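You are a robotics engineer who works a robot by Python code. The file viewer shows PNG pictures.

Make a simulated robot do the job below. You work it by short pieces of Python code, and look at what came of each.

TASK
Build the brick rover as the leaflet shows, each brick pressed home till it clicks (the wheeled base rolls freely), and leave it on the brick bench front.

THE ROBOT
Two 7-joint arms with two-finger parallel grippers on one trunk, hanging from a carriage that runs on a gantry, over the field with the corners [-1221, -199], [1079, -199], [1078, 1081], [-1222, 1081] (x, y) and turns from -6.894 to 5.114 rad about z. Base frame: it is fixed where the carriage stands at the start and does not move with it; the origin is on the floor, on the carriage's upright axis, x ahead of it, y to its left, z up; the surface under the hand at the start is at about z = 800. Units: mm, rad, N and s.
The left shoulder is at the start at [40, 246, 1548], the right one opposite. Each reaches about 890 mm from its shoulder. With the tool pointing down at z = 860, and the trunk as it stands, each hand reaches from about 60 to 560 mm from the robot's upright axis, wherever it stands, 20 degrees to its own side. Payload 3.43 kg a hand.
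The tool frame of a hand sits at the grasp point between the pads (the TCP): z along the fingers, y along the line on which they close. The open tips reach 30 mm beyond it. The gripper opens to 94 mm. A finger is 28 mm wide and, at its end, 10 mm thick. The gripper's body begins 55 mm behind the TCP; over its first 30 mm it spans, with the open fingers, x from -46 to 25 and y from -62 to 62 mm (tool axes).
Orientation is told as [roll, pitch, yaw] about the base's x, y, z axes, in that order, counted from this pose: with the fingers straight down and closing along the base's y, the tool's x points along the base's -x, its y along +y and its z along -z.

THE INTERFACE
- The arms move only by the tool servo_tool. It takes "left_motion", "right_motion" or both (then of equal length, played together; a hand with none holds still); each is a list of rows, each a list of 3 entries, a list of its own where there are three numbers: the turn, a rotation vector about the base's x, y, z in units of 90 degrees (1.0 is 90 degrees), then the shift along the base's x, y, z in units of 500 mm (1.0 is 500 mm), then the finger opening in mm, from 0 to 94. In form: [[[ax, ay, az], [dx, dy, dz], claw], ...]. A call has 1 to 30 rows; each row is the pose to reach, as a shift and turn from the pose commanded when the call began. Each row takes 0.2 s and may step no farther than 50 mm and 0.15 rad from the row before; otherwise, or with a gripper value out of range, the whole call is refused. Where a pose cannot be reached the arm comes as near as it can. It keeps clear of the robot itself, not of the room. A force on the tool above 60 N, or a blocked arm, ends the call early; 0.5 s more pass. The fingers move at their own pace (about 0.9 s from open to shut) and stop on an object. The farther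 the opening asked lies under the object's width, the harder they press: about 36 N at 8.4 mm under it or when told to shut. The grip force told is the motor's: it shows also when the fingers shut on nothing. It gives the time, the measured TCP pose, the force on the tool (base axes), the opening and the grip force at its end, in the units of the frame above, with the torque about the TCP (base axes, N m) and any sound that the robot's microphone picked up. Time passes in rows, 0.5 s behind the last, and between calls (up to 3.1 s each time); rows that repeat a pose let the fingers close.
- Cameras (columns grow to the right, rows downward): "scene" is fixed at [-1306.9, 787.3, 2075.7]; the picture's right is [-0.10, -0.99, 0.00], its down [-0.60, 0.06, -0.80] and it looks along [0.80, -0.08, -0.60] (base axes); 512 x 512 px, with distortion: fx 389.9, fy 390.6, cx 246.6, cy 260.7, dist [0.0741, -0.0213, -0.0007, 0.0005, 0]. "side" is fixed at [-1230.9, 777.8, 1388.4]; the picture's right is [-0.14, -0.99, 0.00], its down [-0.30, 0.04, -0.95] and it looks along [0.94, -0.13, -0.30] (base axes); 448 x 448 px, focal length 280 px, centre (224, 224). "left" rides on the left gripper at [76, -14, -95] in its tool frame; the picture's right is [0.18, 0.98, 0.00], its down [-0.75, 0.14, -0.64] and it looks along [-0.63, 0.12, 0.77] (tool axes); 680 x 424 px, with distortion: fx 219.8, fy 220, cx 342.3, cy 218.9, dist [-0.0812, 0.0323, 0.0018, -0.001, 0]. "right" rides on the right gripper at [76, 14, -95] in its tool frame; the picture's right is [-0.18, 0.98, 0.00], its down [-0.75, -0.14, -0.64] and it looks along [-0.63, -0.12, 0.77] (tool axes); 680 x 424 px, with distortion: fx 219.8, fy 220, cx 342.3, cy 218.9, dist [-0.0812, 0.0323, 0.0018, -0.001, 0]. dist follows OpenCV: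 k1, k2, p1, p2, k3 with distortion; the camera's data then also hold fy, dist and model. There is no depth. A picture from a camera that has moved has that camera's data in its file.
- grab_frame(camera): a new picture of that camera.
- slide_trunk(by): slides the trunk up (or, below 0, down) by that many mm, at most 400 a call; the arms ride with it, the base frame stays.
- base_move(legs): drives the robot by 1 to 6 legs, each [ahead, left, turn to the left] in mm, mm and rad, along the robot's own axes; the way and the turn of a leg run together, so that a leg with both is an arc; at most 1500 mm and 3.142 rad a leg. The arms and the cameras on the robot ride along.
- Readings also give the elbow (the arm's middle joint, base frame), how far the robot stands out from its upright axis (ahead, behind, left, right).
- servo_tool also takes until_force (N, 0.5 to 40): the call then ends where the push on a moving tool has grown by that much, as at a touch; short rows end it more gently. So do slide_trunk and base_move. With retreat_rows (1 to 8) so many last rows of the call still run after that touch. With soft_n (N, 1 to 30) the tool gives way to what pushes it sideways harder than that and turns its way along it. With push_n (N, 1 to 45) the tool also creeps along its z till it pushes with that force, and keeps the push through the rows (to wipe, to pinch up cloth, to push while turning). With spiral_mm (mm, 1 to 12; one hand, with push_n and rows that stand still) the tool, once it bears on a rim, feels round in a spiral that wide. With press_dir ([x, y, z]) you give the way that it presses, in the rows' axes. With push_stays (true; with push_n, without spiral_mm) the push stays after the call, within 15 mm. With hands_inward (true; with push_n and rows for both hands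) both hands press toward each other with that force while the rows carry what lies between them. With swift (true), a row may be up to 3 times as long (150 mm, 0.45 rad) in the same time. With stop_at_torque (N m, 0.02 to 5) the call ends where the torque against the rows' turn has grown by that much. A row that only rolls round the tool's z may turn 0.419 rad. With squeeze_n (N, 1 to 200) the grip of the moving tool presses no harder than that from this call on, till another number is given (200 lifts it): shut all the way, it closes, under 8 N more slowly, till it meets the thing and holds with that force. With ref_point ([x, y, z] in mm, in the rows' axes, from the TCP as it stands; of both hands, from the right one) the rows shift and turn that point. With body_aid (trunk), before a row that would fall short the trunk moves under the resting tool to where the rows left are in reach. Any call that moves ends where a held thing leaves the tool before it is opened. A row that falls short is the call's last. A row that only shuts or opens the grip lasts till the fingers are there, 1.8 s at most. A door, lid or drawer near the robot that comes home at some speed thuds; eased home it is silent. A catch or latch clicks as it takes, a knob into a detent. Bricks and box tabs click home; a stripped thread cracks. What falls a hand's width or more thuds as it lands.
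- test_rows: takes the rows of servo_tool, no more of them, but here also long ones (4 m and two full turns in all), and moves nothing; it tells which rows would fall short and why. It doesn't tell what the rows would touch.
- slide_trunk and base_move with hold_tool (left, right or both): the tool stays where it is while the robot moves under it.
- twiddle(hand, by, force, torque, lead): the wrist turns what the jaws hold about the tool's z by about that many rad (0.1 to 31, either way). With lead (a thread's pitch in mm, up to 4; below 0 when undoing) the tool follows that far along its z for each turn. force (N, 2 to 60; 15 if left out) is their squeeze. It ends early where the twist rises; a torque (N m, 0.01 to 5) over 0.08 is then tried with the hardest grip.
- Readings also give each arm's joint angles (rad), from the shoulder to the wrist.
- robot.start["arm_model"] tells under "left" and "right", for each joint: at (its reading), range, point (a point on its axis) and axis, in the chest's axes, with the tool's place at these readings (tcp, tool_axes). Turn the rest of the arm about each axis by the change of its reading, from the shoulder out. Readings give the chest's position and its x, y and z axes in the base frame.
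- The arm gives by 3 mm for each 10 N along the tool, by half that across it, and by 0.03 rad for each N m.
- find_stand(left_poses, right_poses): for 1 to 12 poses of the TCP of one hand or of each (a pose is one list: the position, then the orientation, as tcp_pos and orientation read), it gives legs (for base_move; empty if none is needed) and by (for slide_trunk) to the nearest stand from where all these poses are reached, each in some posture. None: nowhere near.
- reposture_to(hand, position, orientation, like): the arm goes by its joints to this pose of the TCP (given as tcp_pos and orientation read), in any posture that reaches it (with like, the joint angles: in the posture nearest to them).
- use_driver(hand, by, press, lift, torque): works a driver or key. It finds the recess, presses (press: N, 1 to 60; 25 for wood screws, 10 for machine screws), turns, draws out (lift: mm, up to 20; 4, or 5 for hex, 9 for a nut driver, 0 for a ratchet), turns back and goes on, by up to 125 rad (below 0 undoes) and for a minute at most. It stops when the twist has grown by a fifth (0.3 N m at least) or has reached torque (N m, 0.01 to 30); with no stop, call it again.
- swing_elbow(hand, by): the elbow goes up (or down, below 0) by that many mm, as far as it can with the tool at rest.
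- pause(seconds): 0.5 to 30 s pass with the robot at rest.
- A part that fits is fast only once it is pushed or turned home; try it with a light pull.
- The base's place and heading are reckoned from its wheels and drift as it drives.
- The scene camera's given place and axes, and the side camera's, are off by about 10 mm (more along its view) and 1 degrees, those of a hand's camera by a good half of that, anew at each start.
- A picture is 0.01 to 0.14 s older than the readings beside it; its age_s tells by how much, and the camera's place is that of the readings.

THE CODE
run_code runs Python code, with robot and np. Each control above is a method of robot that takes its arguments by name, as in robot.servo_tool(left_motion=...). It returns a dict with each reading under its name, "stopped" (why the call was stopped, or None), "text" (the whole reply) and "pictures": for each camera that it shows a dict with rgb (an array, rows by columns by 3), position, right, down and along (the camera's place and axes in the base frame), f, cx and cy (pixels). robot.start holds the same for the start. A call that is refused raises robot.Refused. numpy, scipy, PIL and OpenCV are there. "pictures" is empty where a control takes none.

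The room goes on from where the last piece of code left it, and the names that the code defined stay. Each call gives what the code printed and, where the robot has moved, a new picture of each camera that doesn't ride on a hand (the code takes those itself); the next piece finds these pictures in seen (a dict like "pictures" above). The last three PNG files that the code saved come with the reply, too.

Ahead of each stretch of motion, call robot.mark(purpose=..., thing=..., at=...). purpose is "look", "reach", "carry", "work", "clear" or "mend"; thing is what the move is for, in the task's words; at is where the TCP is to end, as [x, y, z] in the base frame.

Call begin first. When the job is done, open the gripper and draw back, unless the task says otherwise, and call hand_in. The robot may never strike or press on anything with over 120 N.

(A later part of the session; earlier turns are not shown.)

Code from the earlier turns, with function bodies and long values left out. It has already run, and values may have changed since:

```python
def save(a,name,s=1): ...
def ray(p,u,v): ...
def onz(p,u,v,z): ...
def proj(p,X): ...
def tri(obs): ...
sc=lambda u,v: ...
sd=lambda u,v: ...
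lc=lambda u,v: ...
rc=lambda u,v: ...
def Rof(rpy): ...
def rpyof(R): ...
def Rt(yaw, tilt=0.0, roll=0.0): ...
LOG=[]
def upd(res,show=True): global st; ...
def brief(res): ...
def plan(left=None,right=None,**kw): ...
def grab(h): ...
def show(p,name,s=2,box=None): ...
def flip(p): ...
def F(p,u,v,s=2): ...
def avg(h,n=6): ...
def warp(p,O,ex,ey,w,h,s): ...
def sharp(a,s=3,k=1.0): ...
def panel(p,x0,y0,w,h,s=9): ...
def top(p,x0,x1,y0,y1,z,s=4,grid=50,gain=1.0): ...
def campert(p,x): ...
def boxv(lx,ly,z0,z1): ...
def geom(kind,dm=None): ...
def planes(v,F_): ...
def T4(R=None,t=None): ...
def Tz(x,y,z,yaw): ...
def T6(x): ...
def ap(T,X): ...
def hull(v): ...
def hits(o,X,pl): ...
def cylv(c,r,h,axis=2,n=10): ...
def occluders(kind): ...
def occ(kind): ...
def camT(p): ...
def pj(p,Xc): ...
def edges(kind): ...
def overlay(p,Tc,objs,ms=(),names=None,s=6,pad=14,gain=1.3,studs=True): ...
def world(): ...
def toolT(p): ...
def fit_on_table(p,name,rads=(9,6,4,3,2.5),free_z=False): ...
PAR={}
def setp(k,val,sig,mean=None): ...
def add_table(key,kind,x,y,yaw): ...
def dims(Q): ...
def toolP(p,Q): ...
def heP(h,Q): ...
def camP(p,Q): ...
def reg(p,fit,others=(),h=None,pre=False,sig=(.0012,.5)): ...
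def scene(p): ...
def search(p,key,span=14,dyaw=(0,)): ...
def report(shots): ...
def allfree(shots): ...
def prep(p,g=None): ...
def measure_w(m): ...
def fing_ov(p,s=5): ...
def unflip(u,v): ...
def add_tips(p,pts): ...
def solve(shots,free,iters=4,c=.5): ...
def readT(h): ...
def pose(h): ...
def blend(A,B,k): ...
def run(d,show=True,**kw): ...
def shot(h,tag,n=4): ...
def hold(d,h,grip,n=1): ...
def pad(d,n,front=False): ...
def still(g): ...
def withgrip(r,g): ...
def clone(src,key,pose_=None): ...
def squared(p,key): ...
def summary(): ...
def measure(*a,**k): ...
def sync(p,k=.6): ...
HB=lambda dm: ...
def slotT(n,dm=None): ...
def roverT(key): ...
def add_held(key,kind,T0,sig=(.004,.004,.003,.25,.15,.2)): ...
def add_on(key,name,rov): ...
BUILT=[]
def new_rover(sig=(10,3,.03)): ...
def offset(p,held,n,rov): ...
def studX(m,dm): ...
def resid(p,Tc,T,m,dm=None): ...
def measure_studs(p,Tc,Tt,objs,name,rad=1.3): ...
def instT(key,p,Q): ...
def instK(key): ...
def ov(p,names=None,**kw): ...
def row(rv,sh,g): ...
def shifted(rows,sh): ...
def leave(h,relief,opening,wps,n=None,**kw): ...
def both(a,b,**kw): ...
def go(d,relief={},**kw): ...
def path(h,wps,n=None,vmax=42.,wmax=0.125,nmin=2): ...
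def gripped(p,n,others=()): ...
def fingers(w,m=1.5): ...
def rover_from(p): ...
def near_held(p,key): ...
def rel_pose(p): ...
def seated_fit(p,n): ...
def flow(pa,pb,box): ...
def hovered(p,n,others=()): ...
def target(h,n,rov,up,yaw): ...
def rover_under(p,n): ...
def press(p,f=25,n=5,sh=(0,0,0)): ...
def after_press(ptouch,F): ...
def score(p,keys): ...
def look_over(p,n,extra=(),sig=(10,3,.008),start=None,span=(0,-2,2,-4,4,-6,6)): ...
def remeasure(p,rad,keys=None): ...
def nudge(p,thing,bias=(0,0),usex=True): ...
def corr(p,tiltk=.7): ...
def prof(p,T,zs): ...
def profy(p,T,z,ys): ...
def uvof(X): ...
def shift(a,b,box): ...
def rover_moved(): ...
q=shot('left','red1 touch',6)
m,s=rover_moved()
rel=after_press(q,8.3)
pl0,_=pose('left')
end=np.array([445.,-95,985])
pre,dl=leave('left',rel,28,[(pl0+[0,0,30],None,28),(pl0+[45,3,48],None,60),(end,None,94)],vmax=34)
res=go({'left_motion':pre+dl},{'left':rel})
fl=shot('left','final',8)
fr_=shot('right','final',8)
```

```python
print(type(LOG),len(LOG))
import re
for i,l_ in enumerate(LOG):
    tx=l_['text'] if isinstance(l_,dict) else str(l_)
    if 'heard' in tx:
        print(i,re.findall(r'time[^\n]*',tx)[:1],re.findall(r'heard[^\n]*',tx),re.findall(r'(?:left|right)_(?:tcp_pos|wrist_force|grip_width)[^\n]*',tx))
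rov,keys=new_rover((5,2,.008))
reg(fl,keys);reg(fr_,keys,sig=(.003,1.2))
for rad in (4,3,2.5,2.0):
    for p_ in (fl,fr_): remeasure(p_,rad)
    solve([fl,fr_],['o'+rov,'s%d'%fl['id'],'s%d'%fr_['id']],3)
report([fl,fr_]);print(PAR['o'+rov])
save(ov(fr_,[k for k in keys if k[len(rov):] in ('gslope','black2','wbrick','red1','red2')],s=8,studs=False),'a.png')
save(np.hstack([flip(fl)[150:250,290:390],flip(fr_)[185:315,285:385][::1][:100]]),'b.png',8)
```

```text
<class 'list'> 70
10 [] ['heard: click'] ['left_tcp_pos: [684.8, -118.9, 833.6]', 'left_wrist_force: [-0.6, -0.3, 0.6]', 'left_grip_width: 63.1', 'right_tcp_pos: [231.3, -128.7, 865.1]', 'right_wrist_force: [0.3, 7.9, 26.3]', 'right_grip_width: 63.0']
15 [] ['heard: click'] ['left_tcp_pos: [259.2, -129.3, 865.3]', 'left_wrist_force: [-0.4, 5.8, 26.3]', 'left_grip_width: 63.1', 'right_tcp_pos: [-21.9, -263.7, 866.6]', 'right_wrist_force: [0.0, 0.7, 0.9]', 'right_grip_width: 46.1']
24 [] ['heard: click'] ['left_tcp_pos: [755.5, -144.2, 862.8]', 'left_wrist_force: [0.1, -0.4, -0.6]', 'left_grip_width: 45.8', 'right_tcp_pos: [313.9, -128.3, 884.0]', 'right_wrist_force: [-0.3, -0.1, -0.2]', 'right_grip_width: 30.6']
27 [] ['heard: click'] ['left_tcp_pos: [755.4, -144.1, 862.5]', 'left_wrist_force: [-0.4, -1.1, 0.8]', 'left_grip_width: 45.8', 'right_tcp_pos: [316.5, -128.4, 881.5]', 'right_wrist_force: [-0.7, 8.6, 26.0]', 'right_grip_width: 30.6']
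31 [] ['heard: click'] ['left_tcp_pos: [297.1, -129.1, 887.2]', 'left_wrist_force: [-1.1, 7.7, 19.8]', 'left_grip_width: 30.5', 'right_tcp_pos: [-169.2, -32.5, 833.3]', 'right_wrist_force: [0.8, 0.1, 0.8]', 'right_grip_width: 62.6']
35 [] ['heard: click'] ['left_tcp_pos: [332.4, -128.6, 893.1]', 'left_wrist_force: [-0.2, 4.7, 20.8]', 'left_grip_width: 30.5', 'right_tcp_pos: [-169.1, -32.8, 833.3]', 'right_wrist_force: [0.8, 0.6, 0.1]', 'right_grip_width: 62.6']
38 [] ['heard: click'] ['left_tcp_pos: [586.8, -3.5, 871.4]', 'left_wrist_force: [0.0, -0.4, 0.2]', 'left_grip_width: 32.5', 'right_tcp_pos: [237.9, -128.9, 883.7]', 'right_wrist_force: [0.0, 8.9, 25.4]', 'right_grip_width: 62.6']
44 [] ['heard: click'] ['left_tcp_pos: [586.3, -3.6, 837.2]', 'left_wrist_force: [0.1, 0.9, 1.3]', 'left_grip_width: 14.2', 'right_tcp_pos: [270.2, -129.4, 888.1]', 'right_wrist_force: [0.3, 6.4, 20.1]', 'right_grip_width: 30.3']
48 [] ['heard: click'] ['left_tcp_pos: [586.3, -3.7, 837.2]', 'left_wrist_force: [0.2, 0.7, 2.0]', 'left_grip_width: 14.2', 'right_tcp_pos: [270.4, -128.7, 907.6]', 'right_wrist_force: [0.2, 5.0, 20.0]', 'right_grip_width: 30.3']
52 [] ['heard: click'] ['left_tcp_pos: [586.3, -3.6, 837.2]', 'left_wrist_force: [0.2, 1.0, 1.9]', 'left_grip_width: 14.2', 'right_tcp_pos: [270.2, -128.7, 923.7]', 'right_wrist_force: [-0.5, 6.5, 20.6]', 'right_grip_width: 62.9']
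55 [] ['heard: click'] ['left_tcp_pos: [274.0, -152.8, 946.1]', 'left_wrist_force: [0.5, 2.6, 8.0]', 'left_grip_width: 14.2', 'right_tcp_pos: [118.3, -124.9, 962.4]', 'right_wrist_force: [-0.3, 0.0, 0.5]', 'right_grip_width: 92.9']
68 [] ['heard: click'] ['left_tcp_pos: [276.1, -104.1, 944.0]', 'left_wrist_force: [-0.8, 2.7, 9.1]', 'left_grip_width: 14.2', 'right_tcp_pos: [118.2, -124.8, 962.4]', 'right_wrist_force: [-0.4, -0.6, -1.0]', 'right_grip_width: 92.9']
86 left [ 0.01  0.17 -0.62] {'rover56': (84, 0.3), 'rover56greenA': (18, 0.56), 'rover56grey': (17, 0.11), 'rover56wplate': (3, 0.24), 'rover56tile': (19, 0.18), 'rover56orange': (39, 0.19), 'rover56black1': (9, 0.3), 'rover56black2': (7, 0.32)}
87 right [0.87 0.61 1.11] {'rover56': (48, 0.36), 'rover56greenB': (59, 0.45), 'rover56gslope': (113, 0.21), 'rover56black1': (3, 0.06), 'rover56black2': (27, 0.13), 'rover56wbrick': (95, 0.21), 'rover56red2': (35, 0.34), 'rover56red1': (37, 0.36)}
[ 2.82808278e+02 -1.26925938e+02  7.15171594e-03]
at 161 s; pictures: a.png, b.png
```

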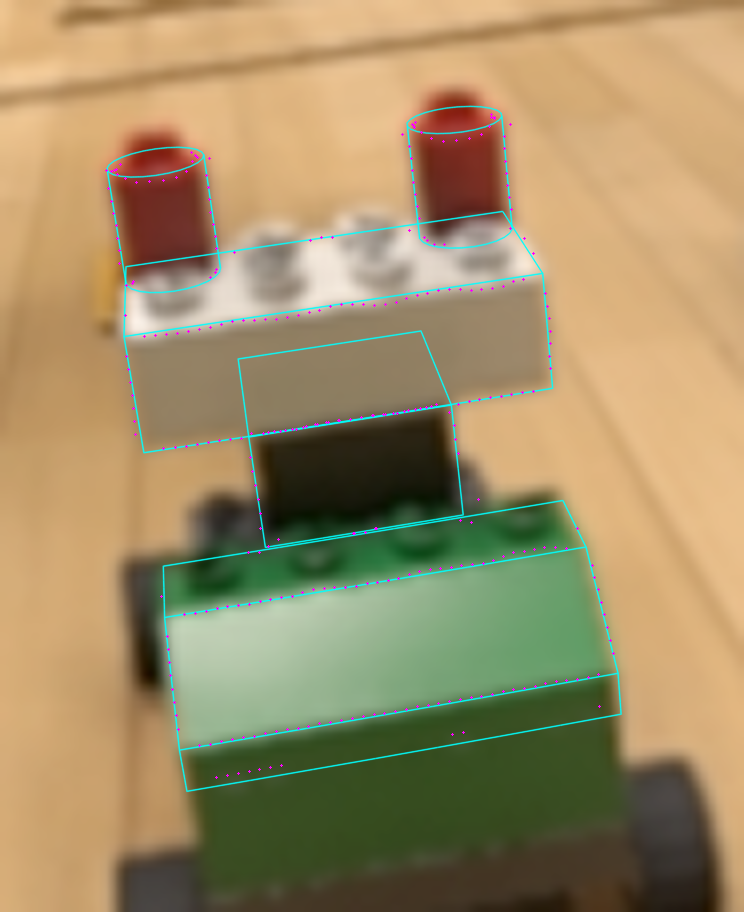

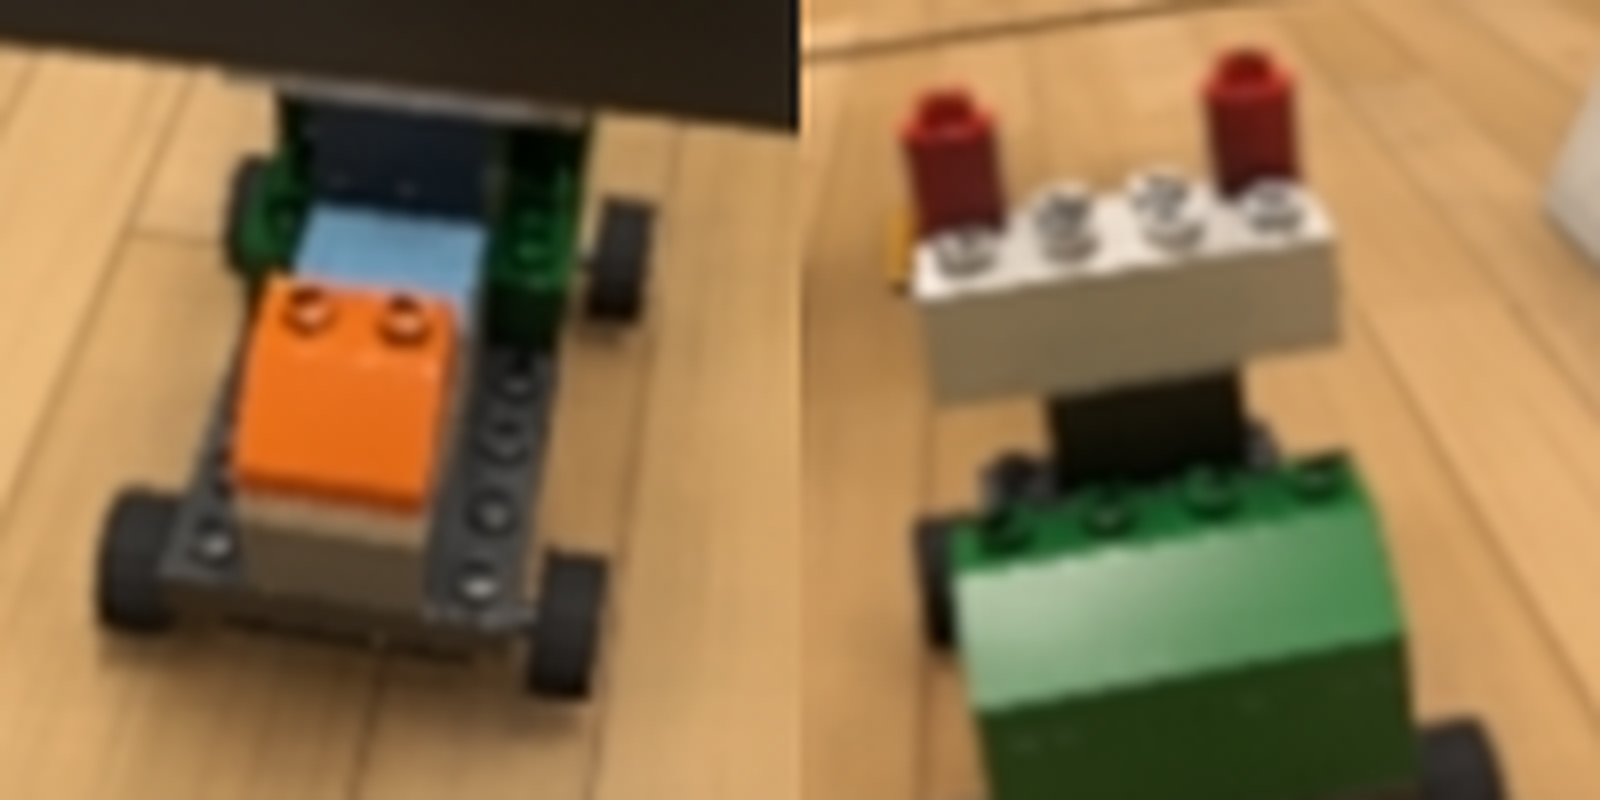

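Request:
hand_in()

```text
Handed in.
```

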